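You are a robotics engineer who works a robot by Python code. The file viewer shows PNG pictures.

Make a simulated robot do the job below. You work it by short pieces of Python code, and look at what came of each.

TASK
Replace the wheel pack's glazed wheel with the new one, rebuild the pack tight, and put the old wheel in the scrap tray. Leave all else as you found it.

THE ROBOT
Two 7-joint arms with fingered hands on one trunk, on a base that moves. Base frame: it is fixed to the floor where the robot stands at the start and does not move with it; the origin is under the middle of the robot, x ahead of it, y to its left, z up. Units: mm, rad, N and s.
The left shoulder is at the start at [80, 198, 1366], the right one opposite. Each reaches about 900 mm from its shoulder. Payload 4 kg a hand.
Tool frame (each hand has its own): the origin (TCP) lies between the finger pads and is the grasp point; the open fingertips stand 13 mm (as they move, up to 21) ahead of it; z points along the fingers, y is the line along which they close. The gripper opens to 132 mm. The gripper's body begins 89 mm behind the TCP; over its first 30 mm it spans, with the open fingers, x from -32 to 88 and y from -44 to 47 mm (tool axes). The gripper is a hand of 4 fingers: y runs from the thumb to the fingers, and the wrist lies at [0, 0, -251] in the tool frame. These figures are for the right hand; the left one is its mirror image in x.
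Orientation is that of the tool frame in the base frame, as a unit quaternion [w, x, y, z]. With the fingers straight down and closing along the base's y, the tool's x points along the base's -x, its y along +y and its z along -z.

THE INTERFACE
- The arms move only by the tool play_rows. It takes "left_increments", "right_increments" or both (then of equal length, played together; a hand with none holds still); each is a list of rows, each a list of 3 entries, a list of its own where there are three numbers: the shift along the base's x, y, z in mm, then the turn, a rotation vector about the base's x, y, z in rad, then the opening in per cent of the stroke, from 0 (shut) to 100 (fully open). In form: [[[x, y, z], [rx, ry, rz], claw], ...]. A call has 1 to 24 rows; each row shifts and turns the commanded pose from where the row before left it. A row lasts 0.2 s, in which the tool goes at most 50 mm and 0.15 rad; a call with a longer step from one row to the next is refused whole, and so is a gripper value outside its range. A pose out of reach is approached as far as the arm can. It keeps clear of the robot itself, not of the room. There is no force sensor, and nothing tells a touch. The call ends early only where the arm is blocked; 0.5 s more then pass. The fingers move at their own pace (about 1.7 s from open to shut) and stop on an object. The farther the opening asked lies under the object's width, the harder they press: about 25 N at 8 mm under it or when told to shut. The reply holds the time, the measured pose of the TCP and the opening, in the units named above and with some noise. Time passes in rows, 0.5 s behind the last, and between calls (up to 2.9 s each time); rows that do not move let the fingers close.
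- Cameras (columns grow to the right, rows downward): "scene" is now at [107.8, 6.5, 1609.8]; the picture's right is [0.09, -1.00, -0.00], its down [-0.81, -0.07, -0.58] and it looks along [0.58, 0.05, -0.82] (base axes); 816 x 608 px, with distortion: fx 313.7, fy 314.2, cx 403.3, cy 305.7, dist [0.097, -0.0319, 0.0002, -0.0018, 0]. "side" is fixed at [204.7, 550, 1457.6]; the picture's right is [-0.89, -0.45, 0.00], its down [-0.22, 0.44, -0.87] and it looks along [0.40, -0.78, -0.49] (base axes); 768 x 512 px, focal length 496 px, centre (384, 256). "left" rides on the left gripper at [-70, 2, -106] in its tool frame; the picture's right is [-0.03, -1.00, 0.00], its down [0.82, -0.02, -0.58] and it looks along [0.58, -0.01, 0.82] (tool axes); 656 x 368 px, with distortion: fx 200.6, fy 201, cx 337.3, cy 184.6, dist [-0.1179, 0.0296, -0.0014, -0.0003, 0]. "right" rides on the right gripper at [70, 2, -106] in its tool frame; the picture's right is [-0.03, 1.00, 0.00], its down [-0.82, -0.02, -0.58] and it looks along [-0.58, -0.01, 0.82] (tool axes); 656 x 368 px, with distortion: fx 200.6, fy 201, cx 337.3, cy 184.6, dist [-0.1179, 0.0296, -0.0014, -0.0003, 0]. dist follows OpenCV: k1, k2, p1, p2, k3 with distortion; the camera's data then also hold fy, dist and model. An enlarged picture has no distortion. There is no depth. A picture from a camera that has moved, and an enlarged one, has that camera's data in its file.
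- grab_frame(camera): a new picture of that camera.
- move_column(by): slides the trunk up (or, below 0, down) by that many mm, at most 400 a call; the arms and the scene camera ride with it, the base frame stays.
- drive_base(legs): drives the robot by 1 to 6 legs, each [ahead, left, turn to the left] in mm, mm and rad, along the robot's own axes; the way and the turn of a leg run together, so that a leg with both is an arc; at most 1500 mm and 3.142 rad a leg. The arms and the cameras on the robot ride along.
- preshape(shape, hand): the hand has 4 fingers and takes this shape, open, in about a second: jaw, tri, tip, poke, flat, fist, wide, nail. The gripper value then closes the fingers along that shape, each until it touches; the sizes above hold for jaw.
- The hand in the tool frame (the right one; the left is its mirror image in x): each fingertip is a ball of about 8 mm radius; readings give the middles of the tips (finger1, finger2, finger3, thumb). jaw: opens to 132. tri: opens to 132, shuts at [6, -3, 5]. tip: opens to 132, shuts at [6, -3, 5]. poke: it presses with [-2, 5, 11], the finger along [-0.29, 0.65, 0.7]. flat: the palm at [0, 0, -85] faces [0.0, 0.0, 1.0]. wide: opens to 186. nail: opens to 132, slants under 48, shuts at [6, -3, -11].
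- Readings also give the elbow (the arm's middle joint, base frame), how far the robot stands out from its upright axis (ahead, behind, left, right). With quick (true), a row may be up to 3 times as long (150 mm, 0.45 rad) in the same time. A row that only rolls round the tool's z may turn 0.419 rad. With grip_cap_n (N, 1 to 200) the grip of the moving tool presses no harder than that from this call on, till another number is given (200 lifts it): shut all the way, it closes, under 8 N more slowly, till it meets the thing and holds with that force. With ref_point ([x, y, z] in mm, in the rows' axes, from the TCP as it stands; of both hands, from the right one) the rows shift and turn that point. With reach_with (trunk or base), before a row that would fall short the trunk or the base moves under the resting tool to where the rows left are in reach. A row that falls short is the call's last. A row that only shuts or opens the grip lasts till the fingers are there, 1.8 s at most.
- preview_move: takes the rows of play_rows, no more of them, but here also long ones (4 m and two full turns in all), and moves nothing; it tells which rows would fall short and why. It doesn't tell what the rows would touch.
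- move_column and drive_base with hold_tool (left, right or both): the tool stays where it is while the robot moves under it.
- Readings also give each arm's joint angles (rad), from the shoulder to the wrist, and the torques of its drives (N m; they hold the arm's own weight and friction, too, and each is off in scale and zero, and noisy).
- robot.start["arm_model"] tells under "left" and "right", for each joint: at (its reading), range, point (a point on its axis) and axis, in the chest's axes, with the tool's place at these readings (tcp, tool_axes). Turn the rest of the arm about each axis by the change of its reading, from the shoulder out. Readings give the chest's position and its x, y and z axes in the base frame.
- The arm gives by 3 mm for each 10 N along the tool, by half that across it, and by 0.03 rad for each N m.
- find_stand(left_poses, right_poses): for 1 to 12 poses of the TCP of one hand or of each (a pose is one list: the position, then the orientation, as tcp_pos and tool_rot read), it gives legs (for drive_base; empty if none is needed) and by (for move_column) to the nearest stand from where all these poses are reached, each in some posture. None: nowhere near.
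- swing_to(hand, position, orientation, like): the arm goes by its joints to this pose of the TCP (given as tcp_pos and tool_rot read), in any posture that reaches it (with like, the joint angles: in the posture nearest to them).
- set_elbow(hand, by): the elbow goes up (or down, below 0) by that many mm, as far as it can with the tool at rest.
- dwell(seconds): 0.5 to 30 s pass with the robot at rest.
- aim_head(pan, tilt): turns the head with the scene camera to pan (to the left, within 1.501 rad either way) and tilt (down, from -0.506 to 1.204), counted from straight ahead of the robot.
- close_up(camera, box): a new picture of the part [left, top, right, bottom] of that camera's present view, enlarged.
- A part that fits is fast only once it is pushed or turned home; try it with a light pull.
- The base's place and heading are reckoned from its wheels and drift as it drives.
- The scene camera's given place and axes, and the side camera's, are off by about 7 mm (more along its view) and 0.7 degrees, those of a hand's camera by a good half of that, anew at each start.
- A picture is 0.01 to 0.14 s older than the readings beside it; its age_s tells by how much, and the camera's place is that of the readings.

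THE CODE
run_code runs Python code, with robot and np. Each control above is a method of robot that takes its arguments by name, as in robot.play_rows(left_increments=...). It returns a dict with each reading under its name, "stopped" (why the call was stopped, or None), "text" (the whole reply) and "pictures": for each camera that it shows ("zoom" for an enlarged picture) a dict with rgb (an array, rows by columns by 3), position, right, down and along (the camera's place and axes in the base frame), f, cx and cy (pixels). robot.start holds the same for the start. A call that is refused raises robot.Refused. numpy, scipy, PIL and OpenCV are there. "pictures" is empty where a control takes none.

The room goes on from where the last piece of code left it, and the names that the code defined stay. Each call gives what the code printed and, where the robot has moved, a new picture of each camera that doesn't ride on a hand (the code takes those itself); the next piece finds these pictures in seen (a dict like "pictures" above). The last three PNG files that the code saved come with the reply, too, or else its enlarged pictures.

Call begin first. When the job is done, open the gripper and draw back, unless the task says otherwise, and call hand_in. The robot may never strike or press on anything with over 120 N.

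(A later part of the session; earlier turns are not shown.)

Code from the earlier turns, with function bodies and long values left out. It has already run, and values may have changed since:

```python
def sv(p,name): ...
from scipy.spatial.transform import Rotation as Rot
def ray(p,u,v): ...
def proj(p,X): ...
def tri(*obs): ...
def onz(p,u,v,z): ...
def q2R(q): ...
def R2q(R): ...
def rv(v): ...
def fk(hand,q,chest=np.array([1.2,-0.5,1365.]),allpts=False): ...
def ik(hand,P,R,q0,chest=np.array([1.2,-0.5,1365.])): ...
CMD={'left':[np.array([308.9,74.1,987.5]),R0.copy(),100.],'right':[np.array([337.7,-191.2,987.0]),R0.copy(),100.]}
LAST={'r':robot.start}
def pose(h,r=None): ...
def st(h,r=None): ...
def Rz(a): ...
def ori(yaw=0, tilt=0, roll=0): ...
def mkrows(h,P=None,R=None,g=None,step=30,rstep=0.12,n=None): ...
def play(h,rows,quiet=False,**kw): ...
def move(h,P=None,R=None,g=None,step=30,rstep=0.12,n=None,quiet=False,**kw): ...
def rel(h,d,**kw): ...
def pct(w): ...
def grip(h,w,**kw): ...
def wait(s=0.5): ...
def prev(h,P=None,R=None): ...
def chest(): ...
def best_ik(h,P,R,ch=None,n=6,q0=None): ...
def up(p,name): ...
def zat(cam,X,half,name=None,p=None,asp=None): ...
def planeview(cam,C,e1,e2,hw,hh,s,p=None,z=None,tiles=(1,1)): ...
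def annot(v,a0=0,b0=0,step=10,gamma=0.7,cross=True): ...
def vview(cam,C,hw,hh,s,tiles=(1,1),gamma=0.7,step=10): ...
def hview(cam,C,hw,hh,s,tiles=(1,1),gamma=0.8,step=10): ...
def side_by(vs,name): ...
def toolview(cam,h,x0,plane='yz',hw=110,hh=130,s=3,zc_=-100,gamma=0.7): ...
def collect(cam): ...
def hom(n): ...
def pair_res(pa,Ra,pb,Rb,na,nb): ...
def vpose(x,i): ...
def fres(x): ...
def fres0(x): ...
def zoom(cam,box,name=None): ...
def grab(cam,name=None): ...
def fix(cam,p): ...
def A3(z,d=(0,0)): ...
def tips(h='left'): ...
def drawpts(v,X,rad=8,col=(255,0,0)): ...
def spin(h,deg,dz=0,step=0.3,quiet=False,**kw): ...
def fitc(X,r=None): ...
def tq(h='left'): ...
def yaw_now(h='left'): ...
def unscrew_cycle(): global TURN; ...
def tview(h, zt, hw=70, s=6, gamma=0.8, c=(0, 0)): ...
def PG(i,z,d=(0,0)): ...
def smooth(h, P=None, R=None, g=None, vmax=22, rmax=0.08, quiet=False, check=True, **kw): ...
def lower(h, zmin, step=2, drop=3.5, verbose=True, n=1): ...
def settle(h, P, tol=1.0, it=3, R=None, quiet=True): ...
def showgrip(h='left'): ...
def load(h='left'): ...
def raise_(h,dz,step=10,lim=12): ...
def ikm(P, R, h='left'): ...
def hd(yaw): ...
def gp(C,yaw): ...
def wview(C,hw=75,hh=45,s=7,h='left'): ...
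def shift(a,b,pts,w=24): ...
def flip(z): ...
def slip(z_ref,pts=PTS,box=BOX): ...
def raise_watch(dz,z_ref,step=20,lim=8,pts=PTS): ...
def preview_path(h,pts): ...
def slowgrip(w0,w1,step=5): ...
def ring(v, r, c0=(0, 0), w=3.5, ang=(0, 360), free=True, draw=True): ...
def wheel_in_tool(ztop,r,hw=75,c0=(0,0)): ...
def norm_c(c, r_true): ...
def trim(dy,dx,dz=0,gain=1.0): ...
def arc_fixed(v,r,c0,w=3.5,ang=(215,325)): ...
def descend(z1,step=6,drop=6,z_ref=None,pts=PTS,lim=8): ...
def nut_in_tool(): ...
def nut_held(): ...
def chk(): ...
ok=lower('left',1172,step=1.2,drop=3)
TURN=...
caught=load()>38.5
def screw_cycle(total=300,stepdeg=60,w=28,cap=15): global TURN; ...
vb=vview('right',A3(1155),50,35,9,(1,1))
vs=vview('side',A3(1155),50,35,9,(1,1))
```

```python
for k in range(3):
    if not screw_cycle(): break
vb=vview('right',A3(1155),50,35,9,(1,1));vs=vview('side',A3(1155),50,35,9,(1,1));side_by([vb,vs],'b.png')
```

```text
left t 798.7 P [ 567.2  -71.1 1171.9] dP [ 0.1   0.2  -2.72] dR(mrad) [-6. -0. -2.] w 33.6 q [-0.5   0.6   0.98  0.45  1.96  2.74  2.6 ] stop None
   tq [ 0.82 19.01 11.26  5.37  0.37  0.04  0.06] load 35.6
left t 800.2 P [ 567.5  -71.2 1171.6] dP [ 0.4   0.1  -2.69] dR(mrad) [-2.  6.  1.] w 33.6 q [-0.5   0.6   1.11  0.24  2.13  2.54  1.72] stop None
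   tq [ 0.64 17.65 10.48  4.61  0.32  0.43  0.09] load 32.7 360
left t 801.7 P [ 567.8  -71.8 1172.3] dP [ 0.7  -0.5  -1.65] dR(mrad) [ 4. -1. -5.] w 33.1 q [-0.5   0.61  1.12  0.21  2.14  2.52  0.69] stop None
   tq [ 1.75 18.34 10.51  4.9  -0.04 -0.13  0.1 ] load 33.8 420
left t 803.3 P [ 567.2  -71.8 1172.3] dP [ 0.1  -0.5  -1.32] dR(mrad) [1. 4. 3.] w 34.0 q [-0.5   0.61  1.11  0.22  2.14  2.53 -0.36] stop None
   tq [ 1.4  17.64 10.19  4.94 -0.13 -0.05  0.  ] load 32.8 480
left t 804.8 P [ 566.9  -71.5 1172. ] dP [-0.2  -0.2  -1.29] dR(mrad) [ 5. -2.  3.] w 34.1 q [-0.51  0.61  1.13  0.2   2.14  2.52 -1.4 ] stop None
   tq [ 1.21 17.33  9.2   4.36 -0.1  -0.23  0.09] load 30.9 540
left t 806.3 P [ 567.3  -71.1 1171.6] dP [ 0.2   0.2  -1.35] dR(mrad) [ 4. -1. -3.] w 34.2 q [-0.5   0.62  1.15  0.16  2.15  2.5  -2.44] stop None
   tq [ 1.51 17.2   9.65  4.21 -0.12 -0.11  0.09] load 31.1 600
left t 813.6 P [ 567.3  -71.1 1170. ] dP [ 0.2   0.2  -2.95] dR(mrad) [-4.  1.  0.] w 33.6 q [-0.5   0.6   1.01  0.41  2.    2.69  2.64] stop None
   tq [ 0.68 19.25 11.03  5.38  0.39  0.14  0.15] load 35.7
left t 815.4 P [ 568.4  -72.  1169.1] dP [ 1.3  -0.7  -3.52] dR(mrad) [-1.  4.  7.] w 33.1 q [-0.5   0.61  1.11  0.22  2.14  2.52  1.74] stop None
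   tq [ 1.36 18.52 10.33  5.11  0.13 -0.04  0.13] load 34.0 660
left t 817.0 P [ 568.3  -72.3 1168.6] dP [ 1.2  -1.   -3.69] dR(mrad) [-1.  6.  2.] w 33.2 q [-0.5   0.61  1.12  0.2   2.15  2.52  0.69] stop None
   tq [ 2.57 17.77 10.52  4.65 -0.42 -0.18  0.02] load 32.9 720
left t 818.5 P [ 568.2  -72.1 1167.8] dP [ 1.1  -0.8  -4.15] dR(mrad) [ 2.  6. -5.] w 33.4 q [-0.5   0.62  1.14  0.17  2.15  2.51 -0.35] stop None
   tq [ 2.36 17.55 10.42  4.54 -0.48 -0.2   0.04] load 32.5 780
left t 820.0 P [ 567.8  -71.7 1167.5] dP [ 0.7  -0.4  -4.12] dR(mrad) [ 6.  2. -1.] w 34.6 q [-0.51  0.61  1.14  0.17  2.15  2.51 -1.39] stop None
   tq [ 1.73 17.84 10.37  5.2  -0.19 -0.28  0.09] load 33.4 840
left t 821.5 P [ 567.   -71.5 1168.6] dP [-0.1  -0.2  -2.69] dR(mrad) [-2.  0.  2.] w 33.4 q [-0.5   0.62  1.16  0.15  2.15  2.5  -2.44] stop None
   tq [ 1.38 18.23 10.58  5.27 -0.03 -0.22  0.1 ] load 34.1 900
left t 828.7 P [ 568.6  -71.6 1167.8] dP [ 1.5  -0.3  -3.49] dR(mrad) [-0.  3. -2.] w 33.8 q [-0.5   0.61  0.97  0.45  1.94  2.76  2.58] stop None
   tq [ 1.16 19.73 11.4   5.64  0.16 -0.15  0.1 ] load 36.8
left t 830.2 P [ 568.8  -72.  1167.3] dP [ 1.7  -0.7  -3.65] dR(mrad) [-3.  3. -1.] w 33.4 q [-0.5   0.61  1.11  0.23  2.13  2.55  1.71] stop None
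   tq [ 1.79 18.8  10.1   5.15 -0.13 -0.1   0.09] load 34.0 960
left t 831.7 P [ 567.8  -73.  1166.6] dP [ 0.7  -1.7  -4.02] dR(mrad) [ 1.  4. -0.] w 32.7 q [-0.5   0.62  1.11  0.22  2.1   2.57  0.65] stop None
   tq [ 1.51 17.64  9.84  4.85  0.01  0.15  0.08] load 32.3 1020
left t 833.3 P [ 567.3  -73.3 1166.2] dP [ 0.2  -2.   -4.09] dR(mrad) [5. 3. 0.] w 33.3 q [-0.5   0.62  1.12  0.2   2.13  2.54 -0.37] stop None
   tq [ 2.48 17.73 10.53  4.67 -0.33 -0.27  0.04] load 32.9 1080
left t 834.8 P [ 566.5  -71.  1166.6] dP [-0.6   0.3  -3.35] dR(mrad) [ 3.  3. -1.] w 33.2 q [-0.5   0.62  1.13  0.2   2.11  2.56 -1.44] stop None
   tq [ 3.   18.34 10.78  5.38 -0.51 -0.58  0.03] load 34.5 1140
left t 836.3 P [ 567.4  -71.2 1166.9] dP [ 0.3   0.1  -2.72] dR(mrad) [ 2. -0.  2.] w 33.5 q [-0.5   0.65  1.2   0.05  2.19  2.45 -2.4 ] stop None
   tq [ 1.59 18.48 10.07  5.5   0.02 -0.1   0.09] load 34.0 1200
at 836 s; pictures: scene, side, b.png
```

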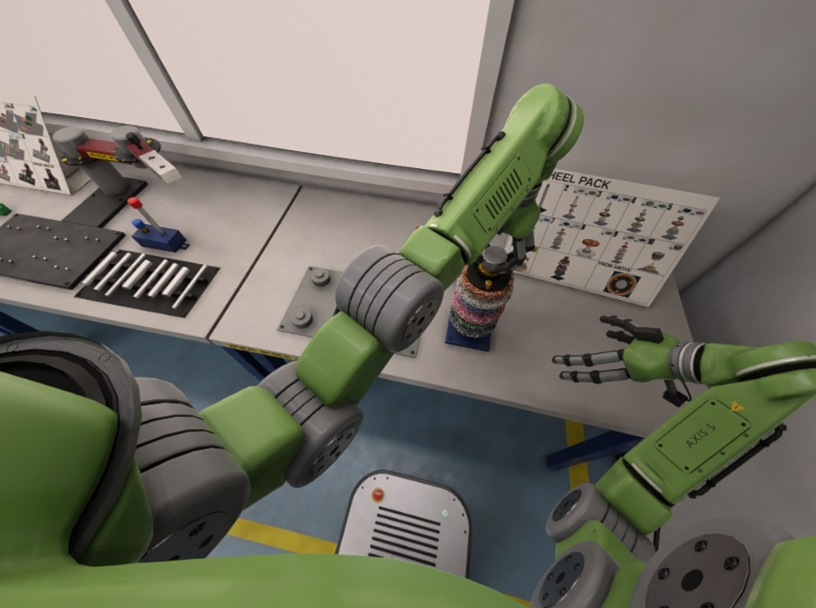

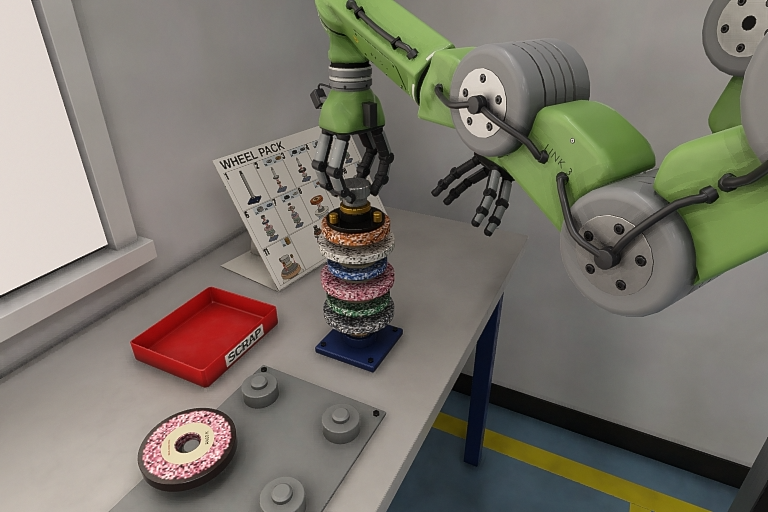

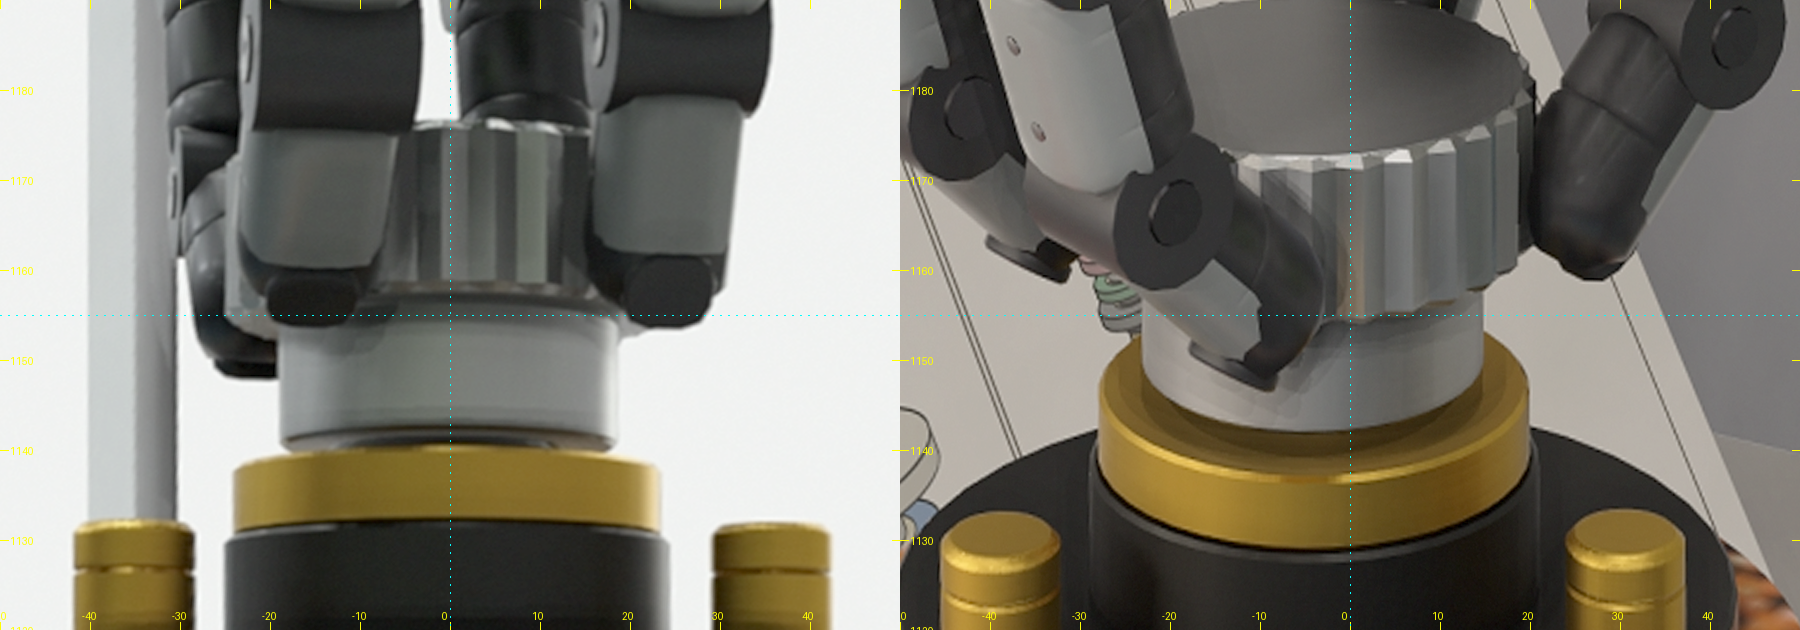

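```python
grip('left',60,quiet=True);spin('left',300,dz=1.5,step=0.4,quiet=True)
grip('left',40,quiet=True);grip('left',28,grip_cap_n=15,quiet=True);wait();st('left');print('   tq',tq(),'load %.1f'%load())
for i,sd in enumerate([60,60,40,30,20,20,20,20,20]):
    spin('left',-sd,dz=-2*sd/360,step=0.2);TURN+=sd
    P,R=pose('left')
    print('   tq',tq(),'load %.1f'%load(),TURN,'dR',np.round(1000*Rot.from_matrix(R@CMD['left'][1].T).as_rotvec()))
    if tq()[6]<-0.12: break
v=vview('right',A3(1155),50,35,9);v['im'].save('a.png')
```

```text
left t 843.7 P [ 567.3  -70.3 1165.9] dP [ 0.2   1.   -5.22] dR(mrad) [-0.  0.  0.] w 34.5 q [-0.5   0.62  0.99  0.42  1.93  2.77  2.57] stop None
   tq [ 0.84 19.07 10.84  5.32  0.27 -0.03  0.07] load 35.2
left t 845.4 P [ 569.4  -71.4 1166. ] dP [ 2.3  -0.1  -4.79] dR(mrad) [-2. -1. -1.] w 33.6 q [-0.5   0.62  1.13  0.21  2.12  2.55  1.71] stop None
   tq [ 0.68 18.54 10.06  4.59  0.4   0.29  0.01] load 33.2 1260 dR [-2. -1. -1.]
left t 847.0 P [ 568.5  -72.  1166.1] dP [ 1.4  -0.7  -4.35] dR(mrad) [-1.  6.  2.] w 33.6 q [-0.5   0.65  1.18  0.1   2.17  2.49  0.71] stop None
   tq [ 1.58 17.65  9.81  4.15 -0.05  0.28  0.05] load 31.6 1320 dR [-1.  6.  2.]
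left t 848.4 P [ 568.1  -72.3 1166.9] dP [ 1.   -1.   -3.33] dR(mrad) [ 3.  5. -6.] w 33.5 q [-0.5   0.66  1.21  0.02  2.21  2.43  0.06] stop None
   tq [ 1.34 18.22  9.76  4.41 -0.07  0.41  0.03] load 32.4 1360 dR [ 3.  5. -6.]
left t 849.5 P [ 567.7  -72.5 1166.7] dP [ 0.6  -1.2  -3.36] dR(mrad) [7. 4. 1.] w 33.5 q [-0.51  0.67  1.2   0.02  2.21  2.43 -0.46] stop None
   tq [ 2.31 18.01 10.42  5.21 -0.38 -0.15  0.04] load 33.6 1390 dR [7. 4. 1.]
left t 850.6 P [ 567.4  -71.8 1165.5] dP [ 0.3  -0.5  -4.45] dR(mrad) [ 5.  3. -3.] w 33.5 q [-0.51  0.67  1.2   0.02  2.21  2.42 -0.81] stop None
   tq [ 2.86 18.34 10.48  5.59 -0.62 -0.58  0.  ] load 34.4 1410 dR [ 5.  3. -3.]
left t 851.5 P [ 566.9  -71.6 1165.4] dP [-0.2  -0.3  -4.44] dR(mrad) [4. 2. 5.] w 33.4 q [-0.51  0.66  1.21  0.02  2.21  2.42 -1.15] stop None
   tq [ 2.71 18.55 10.65  5.63 -0.54 -0.68 -0.11] load 34.8 1430 dR [4. 2. 5.]
left t 852.4 P [ 566.1  -72.7 1165. ] dP [-1.   -1.4  -4.73] dR(mrad) [-0.  0. 12.] w 33.6 q [-0.51  0.65  1.21  0.02  2.21  2.42 -1.49] stop None
   tq [ 1.77 19.63 10.45  5.8  -0.13 -0.91 -0.46] load 35.9 1450 dR [-0.  0. 12.]
at 852 s; pictures: scene, side, a.png
```

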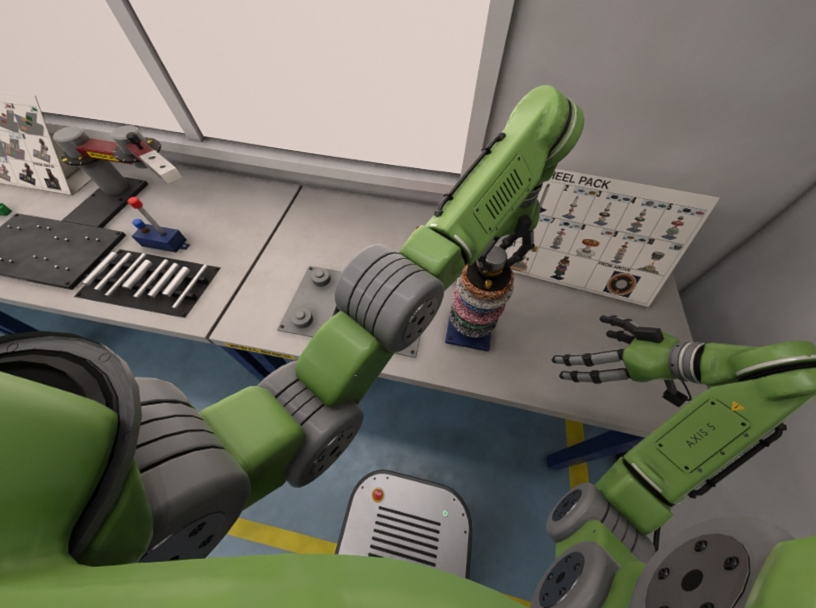

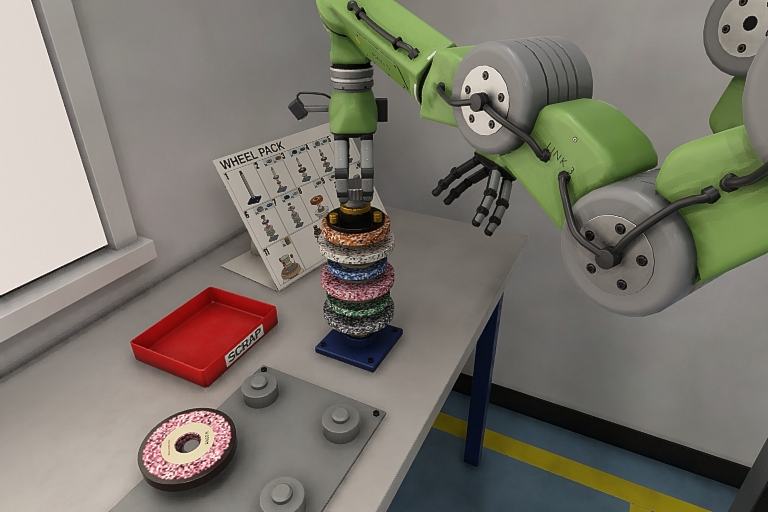

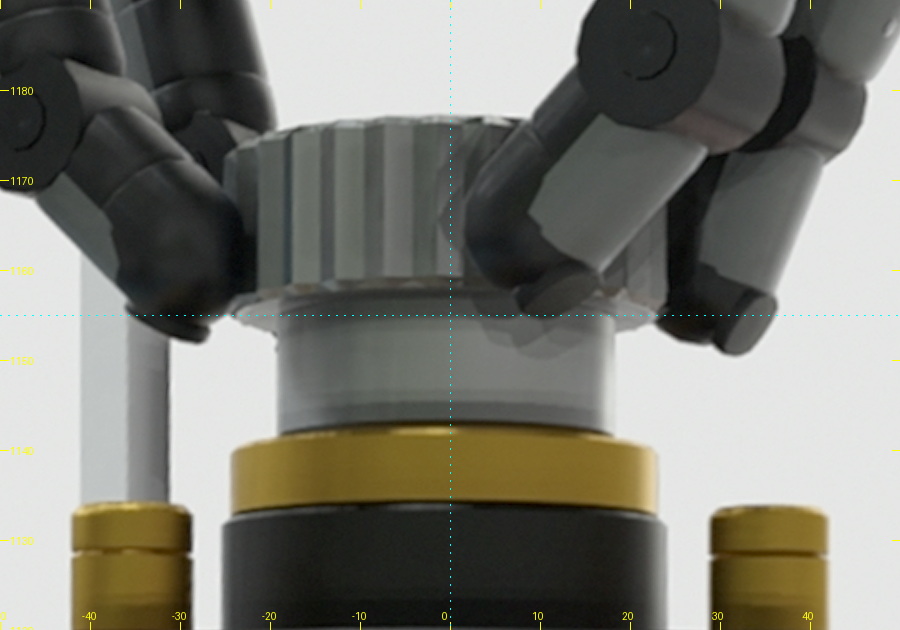

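```python
grip('left',22,grip_cap_n=25,quiet=True);wait();st('left');print('   tq',tq(),'load %.1f'%load());showgrip()
for i in range(5):
    spin('left',-4,dz=0,step=0.1,quiet=True);TURN+=4
    P,R=pose('left')
    print('   tq',tq(),'load %.1f'%load(),TURN,'dR',np.round(1000*Rot.from_matrix(R@CMD['left'][1].T).as_rotvec()),LAST['r']['left_grip_width'],LAST['r']['left_fingertips'])
    if tq()[6]<-1.0: break
v=vview('right',A3(1155),50,35,9);v['im'].save('a.png')
```

```text
left t 853.6 P [ 566.2  -73.  1164.8] dP [-0.9  -1.7  -4.93] dR(mrad) [ 2.  0. 14.] w 32.9 q [-0.51  0.66  1.21  0.02  2.21  2.42 -1.49] stop None
   tq [ 2.03 19.7  10.65  5.83 -0.3  -1.09 -0.48] load 36.2
[[-18.4, 24.3, 4.1], [18.0, 20.8, 4.9], [17.7, -20.8, 4.4], [-19.6, -23.2, 4.4]] fit [568.2  -71.73  29.01] tq [ 2.03 19.7  10.65  5.83 -0.3  -1.09 -0.48]
   tq [ 2.21 19.86 10.52  5.75 -0.21 -1.37 -1.04] load 36.1 1454 dR [ 3. -3. 29.] 32.9 [[-18.4, 24.3, 4.1], [18.3, 19.4, 4.1], [17.7, -20.8, 4.4], [-21.1, -23.0, 4.2]]
at 854 s; pictures: scene, side, a.png
```

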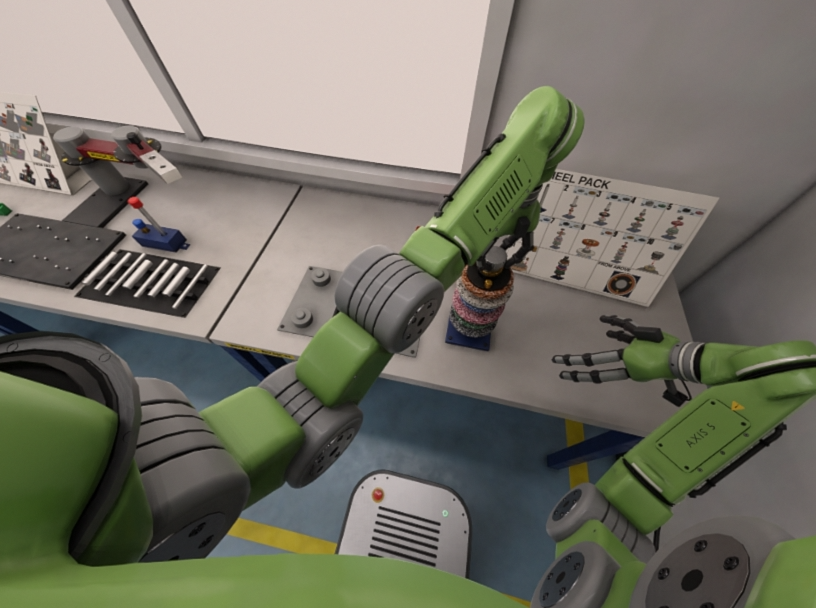

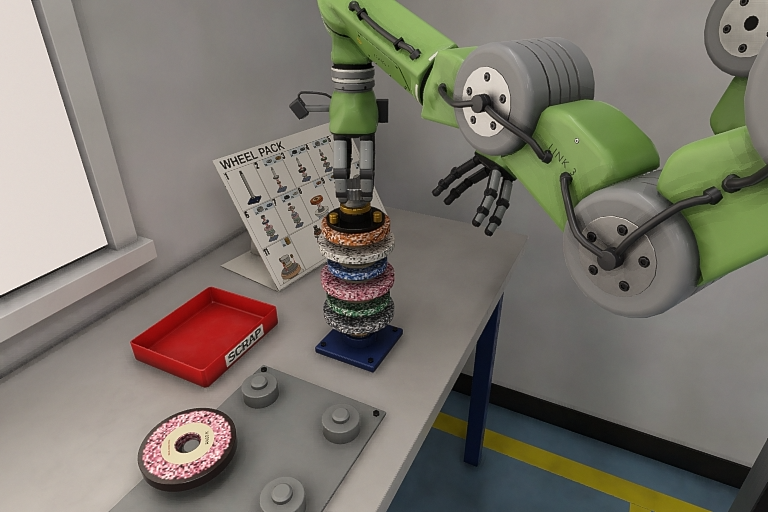

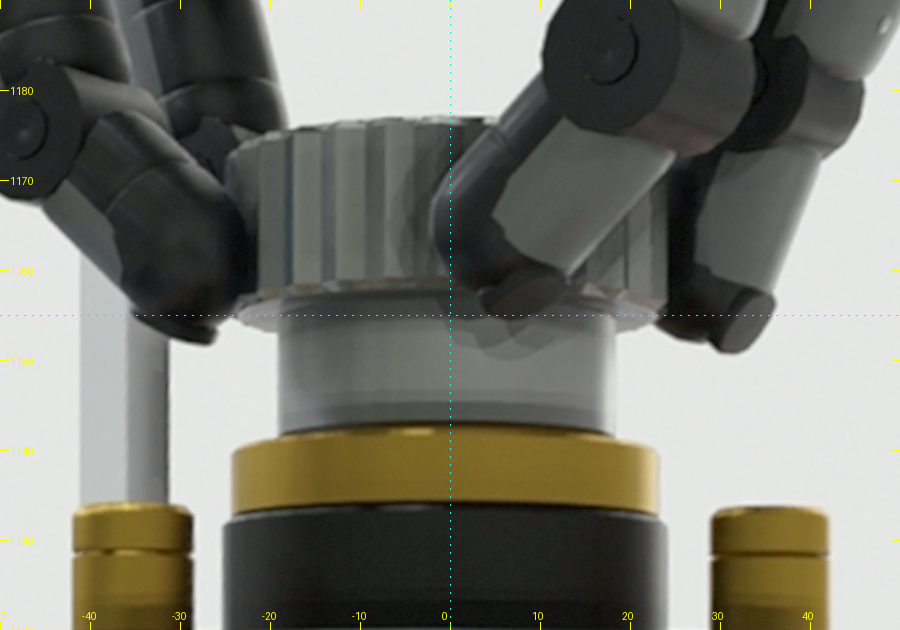

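```python
grip('left',36,quiet=True);print(tq());grip('left',70,quiet=True);wait();st('left');print(tq())
smooth('left',A3(1200));
print(yaw_now())
v=vview('right',A3(1155),50,35,9);v['im'].save('a.png')
v=vview('right',A3(1030),100,170,3);v['im'].save('b.png')
```

```text
[ 2.91 19.38  9.88  5.48 -0.37 -1.12 -0.01]
left t 856.4 P [ 567.8  -70.1 1164.3] dP [ 0.7   1.2  -5.43] dR(mrad) [4. 1. 2.] w 69.1 q [-0.51  0.66  1.22  0.02  2.21  2.42 -1.57] stop None
[ 0.82 17.84 10.2   5.06  0.19 -0.01  0.08]
left t 857.5 P [ 568.2  -72.5 1195.8] dP [ 0.6 -0.8 -4.2] dR(mrad) [4. 1. 2.] w 69.1 q [-0.51  0.72  1.18  0.05  2.12  2.54 -1.66] stop None
-155.99999999999895
at 857 s; pictures: scene, side, a.png, b.png
```

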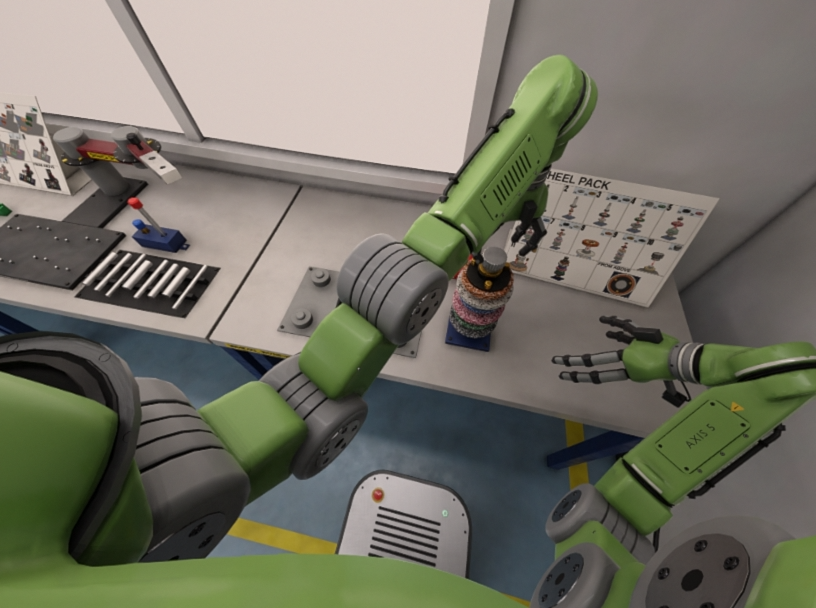

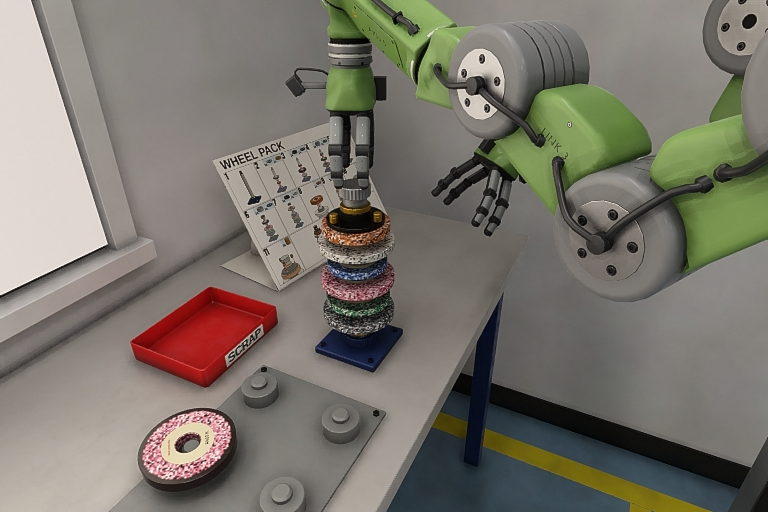

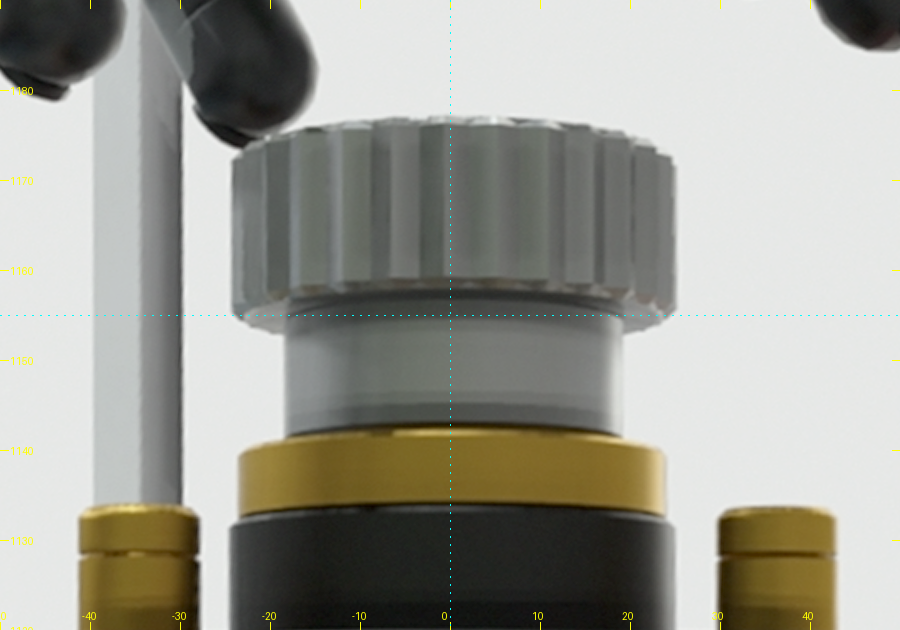

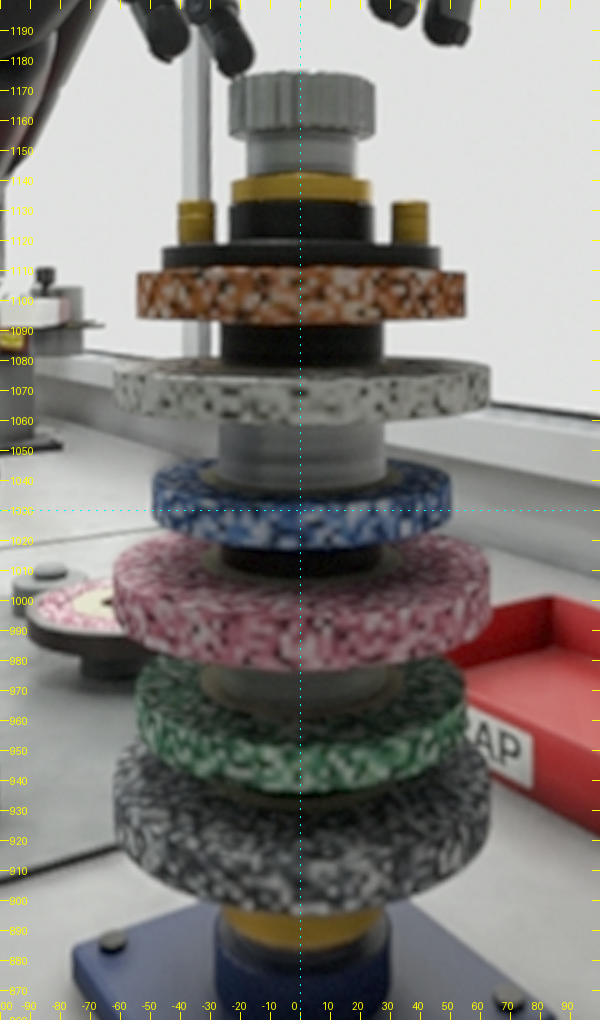

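```python
rel('left',[0,0,8],n=2,quiet=True)
spin('left',156,step=0.35)
print(np.round(CMD['left'][1]-ori(0,0,180),3))
smooth('left',[600,110,1190],ori(0,0,180),vmax=35)
smooth('left',[540,320,1100],ori(30,0,180),vmax=35)
```

```text
left t 860.4 P [ 569.3  -70.4 1202.7] dP [ 1.7  1.3 -5.3] dR(mrad) [-0.  6. -0.] w 69.1 q [-0.5   0.71  1.06  0.27  1.91  2.79  0.84] stop None
[[ 0.  0.  0.]
 [ 0. -0.  0.]
 [-0.  0.  0.]]
left t 862.9 P [ 601.8  110.2 1185.6] dP [ 1.8  0.2 -4.4] dR(mrad) [ 4.  6. -2.] w 69.1 q [-0.16  0.49  1.28  0.24  1.98  2.71  0.58] stop None
left t 865.6 P [ 540.9  320.8 1095.3] dP [ 0.9  0.8 -4.7] dR(mrad) [-5.  3.  0.] w 69.1 q [0.27 0.04 1.41 0.51 2.11 2.57 0.8 ] stop None
at 866 s; pictures: scene, side
```

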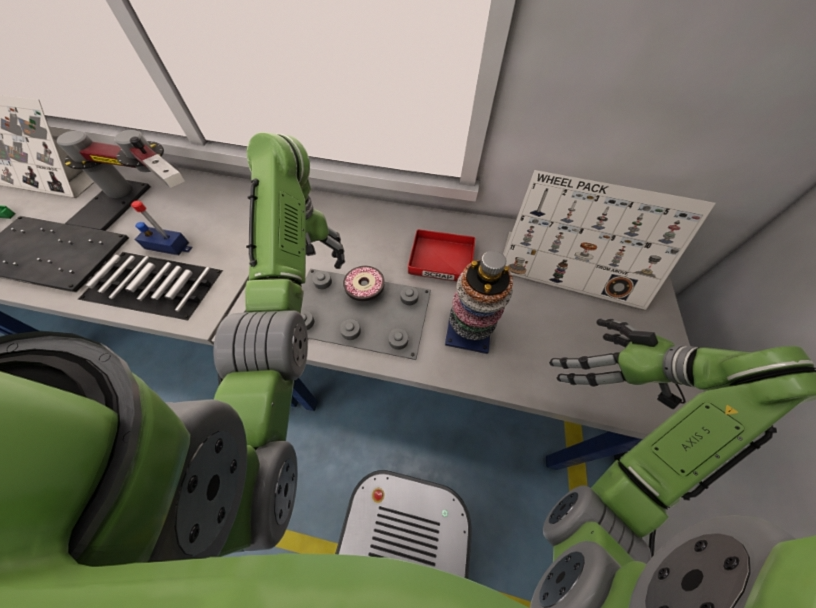

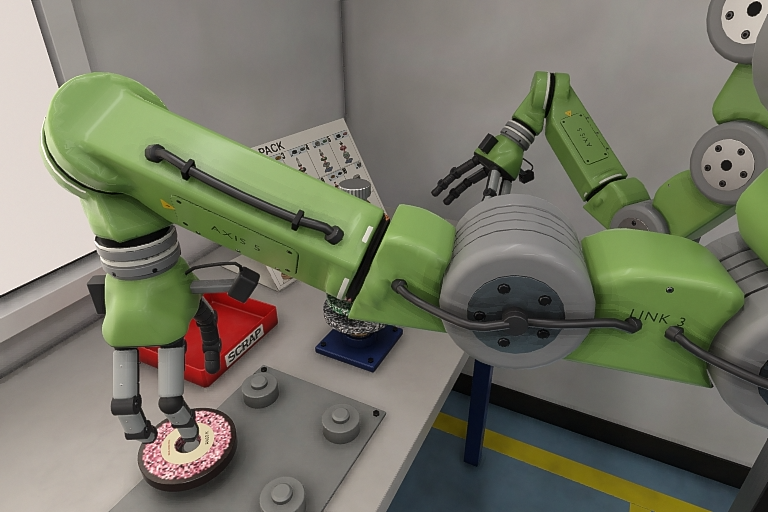

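```python
zoom('scene',[500,160,725,320],'a.png')
zoom('scene',[440,235,540,310],'b.png')
v=hview('scene',[820,50,895],140,130,3.5);v['im'].save('c.png')
```

```text
at 866 s; pictures: a.png, b.png, c.png
```

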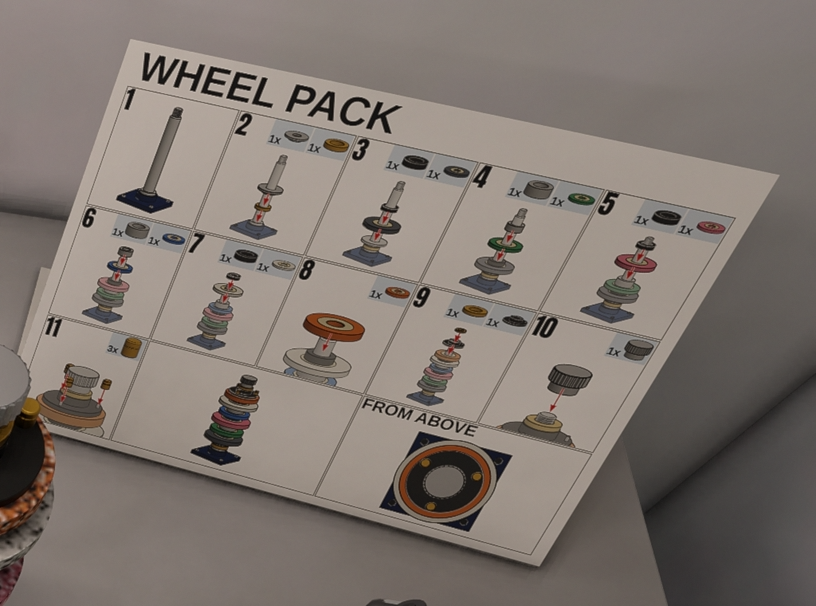

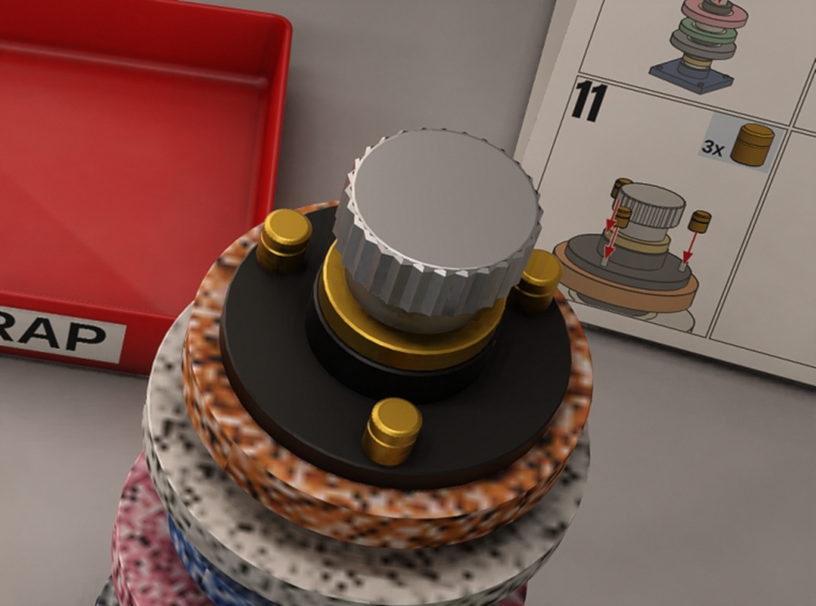

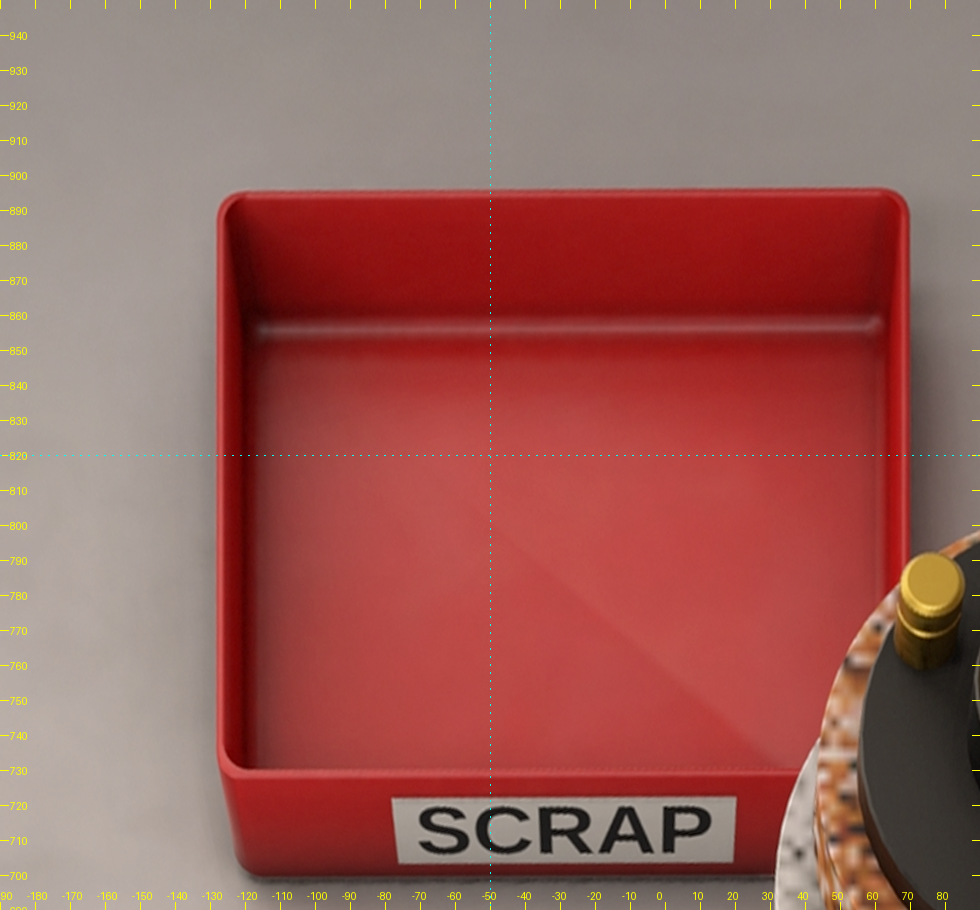

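```python
smooth('left',[500,420,1120],ori(45,0,180),vmax=35)
v1=hview('scene',[644,261,906.5],80,80,3);v2=hview('side',[644,261,906.5],80,80,3)
side_by([v1['im'],v2['im']],'a.png')
v1=hview('scene',[815,30,895],130,120,2.5);v2=hview('side',[815,30,895],130,120,2.5)
side_by([v1['im'],v2['im']],'b.png')
print(LAST['r']['text'])
```

```text
left t 867.1 P [ 500.7  420.6 1116.8] dP [ 0.7  0.6 -3.2] dR(mrad) [-5.  2.  0.] w 69.1 q [0.49 0.06 1.43 0.49 2.06 2.62 0.78] stop None
time_s: 867.1
left_tcp_pos: [500.7, 420.6, 1116.8]
left_tool_rot: [0.002, 0.924, 0.383, -0.002]
left_grip_width: 69.1
left_shape: jaw
left_fingertips: [[-17.6, 42.6, 4.9], [18.2, 42.6, 5.4], [18.8, -43.3, 4.5], [-18.4, -43.4, 4.9]]
left_joint angles: [0.492, 0.063, 1.429, 0.49, 2.063, 2.623, 0.784]
left_joint torques: [0.53, 13.35, 10.55, 4.95, 0.14, -0.1, 0.13]
left_elbow: [238.4, 282.1, 1276.7]
right_tcp_pos: [458.0, -279.9, 1068.8]
right_tool_rot: [0.308, -0.396, 0.853, 0.143]
right_grip_width: 131.8
right_shape: jaw
right_fingertips: [[17.2, 74.1, 4.5], [-17.9, 74.1, 4.7], [-18.0, -74.2, 5.1], [18.1, -74.0, 5.1]]
right_joint angles: [0.648, -0.145, 0.525, 1.808, 2.808, 2.66, -0.654]
right_joint torques: [0.78, 10.23, 7.75, 7.34, 0.62, 0.28, 0.0]
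right_elbow: [139.6, -241.4, 1116.0]
left joints allow a turn about the tool's z of: [4.014, -2.443]
trunk travel left (down, up): [-835.0, 5.0]
robot x, y, heading: [-1.9, -1.2, -0.002]
stands out: [571.0, 275.0, 491.0, 463.0]
chest position: [2.6, -0.2, 1423.8]
chest axes: [[1.0, 0.0, -0.0019], [0.0, 1.0, 0.0], [0.0019, 0.0, 1.0]]
head pan, tilt: [0.199, 1.002]
at 867 s; pictures: scene, side, a.png, b.png
```

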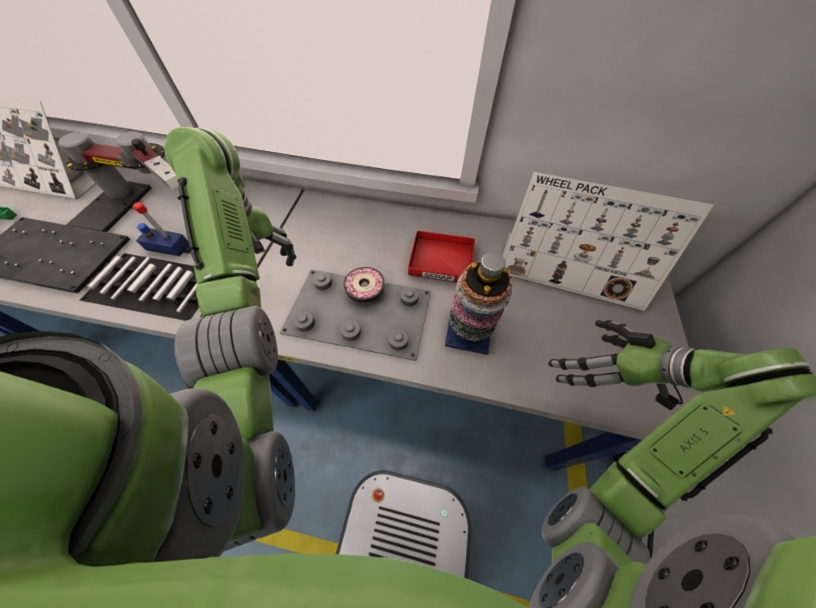

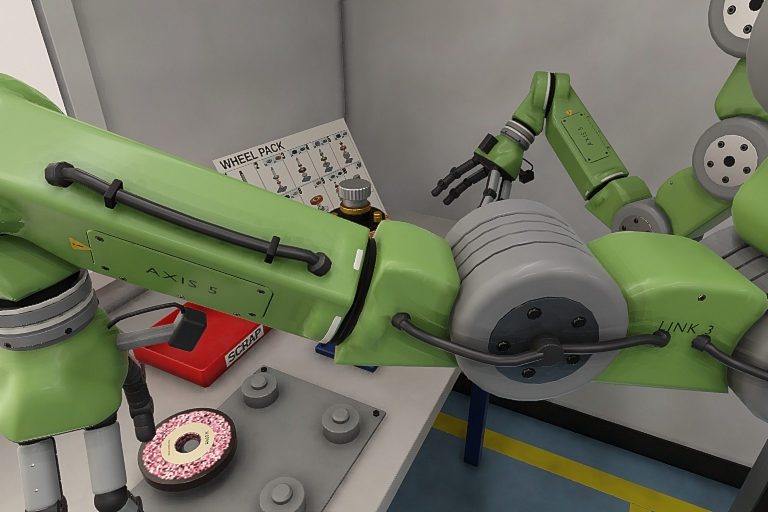

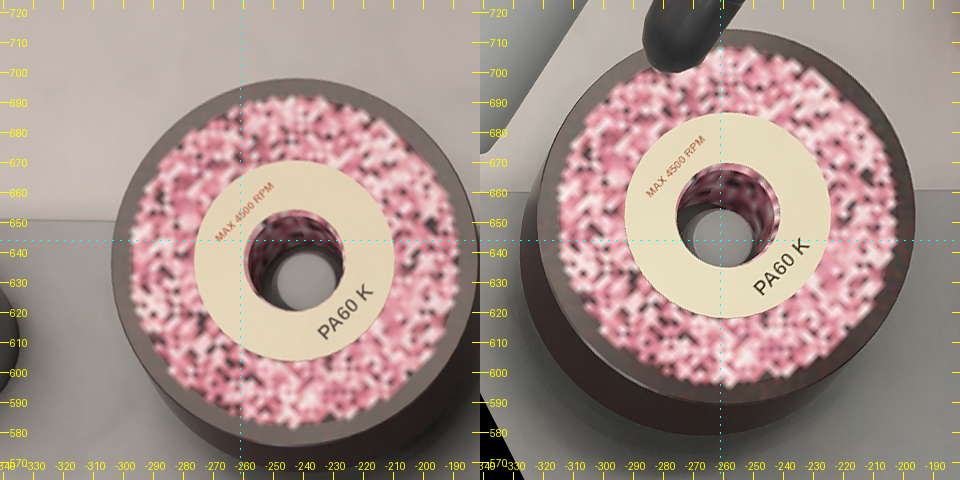

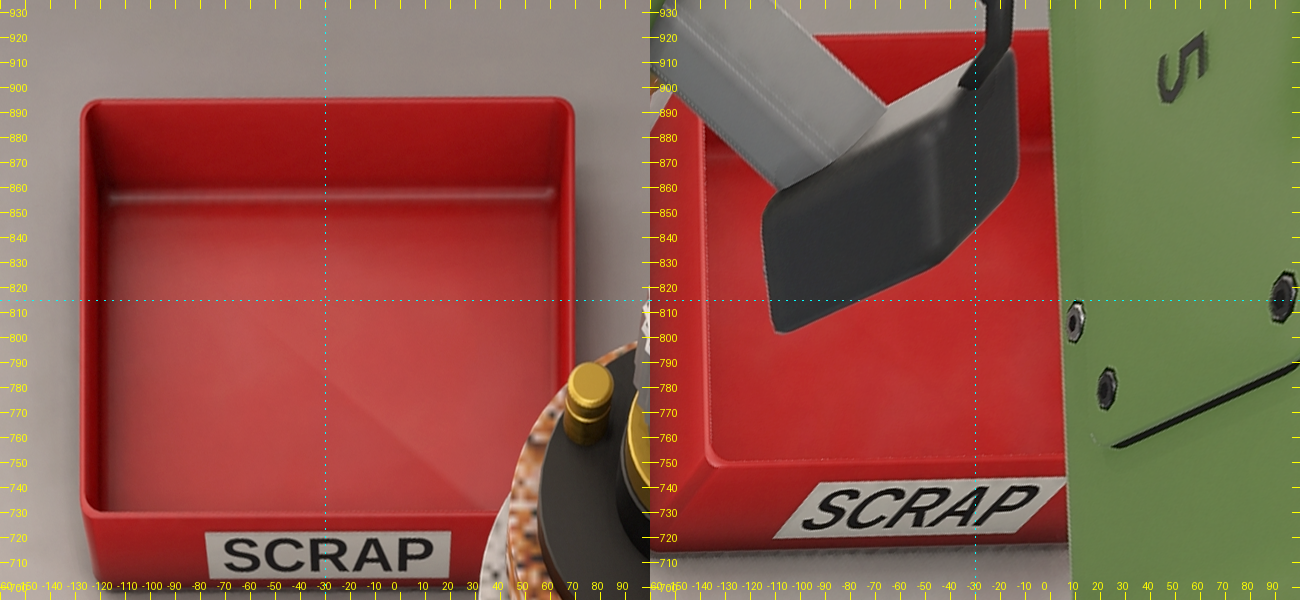

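```python
def q4(R):
    x,y,z,w=Rot.from_matrix(R).as_quat();return [w,x,y,z]
ps=[[822,47,876]+q4(ori(0,0,180)),[822,47,960]+q4(ori(0,0,180)),[644,261,903]+q4(ori(0,0,180))]
try:
    r=robot.find_stand(left_poses=ps);print(r['text'])
except Exception as e: print(e)
p=grab('scene')
for z in (150,250,350): print('base front',z,onz(p,405,470,z),onz(p,338,552,z),onz(p,470,552,z))
print('table edge',onz(p,270,358,861),onz(p,450,394,861),onz(p,640,437,861))
print('leg feet',onz(p,312,408,0),onz(p,550,463,0))
zoom('scene',[230,330,670,608],'a.png')
print(robot.start['text'][:2500])
```

```text
legs: [[300.0, 0.0, 0.0]]
by: -100.0
base front 150 [248.66  36.25 150.  ] [-53.53 228.4  150.  ] [  42.57 -250.79  150.  ]
base front 250 [239.22  34.84 250.  ] [-43.02 214.3  250.  ] [  46.74 -233.26  250.  ]
base front 350 [229.78  33.42 350.  ] [-32.5 200.2 350. ] [  50.91 -215.73  350.  ]
table edge [372.72 435.86 861.  ] [369.39 -53.6  861.  ] [ 364.36 -491.43  861.  ]
leg feet [443.06 561.43   0.  ] [ 432.65 -615.25    0.  ]
time_s: 0.0
left_tcp_pos: [308.9, 74.1, 987.5]
left_tool_rot: [0.0, 0.0, 1.0, 0.0]
left_grip_width: 131.7
left_shape: jaw
left_fingertips: [[-18.0, 73.9, 5.4], [17.5, 74.8, 5.1], [17.8, -73.9, 4.4], [-18.6, -74.0, 4.7]]
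left_joint angles: [-0.496, -0.998, 1.475, 1.531, 2.004, 2.688, -2.213]
left_joint torques: [1.0, 2.64, 8.38, 4.97, 0.22, -0.04, 0.1]
left_elbow: [51.8, 211.7, 1141.8]
right_tcp_pos: [337.7, -191.2, 987.0]
right_tool_rot: [0.0, 0.0, 1.0, 0.0]
right_grip_width: 131.8
right_shape: jaw
right_fingertips: [[17.2, 74.1, 4.5], [-17.9, 74.1, 4.7], [-18.0, -74.2, 5.1], [18.1, -74.0, 5.1]]
right_joint angles: [-0.024, -0.984, 1.442, 1.566, 1.967, 2.728, 0.421]
right_joint torques: [0.78, 3.49, 7.91, 7.48, 0.04, -0.02, 0.02]
right_elbow: [47.8, -197.9, 1135.4]
trunk travel left (down, up): [-775.0, 65.0]
robot x, y, heading: [-1.9, -1.2, -0.002]
stands out: [404.0, 275.0, 342.0, 275.0]
chest position: [1.2, -0.5, 1365.0]
chest axes: [[1.0, 0.0, -0.0006], [0.0, 1.0, 0.0001], [0.0006, -0.0001, 1.0]]
head pan, tilt: [0.086, 0.955]
at 867 s; pictures: scene, side, a.png
```

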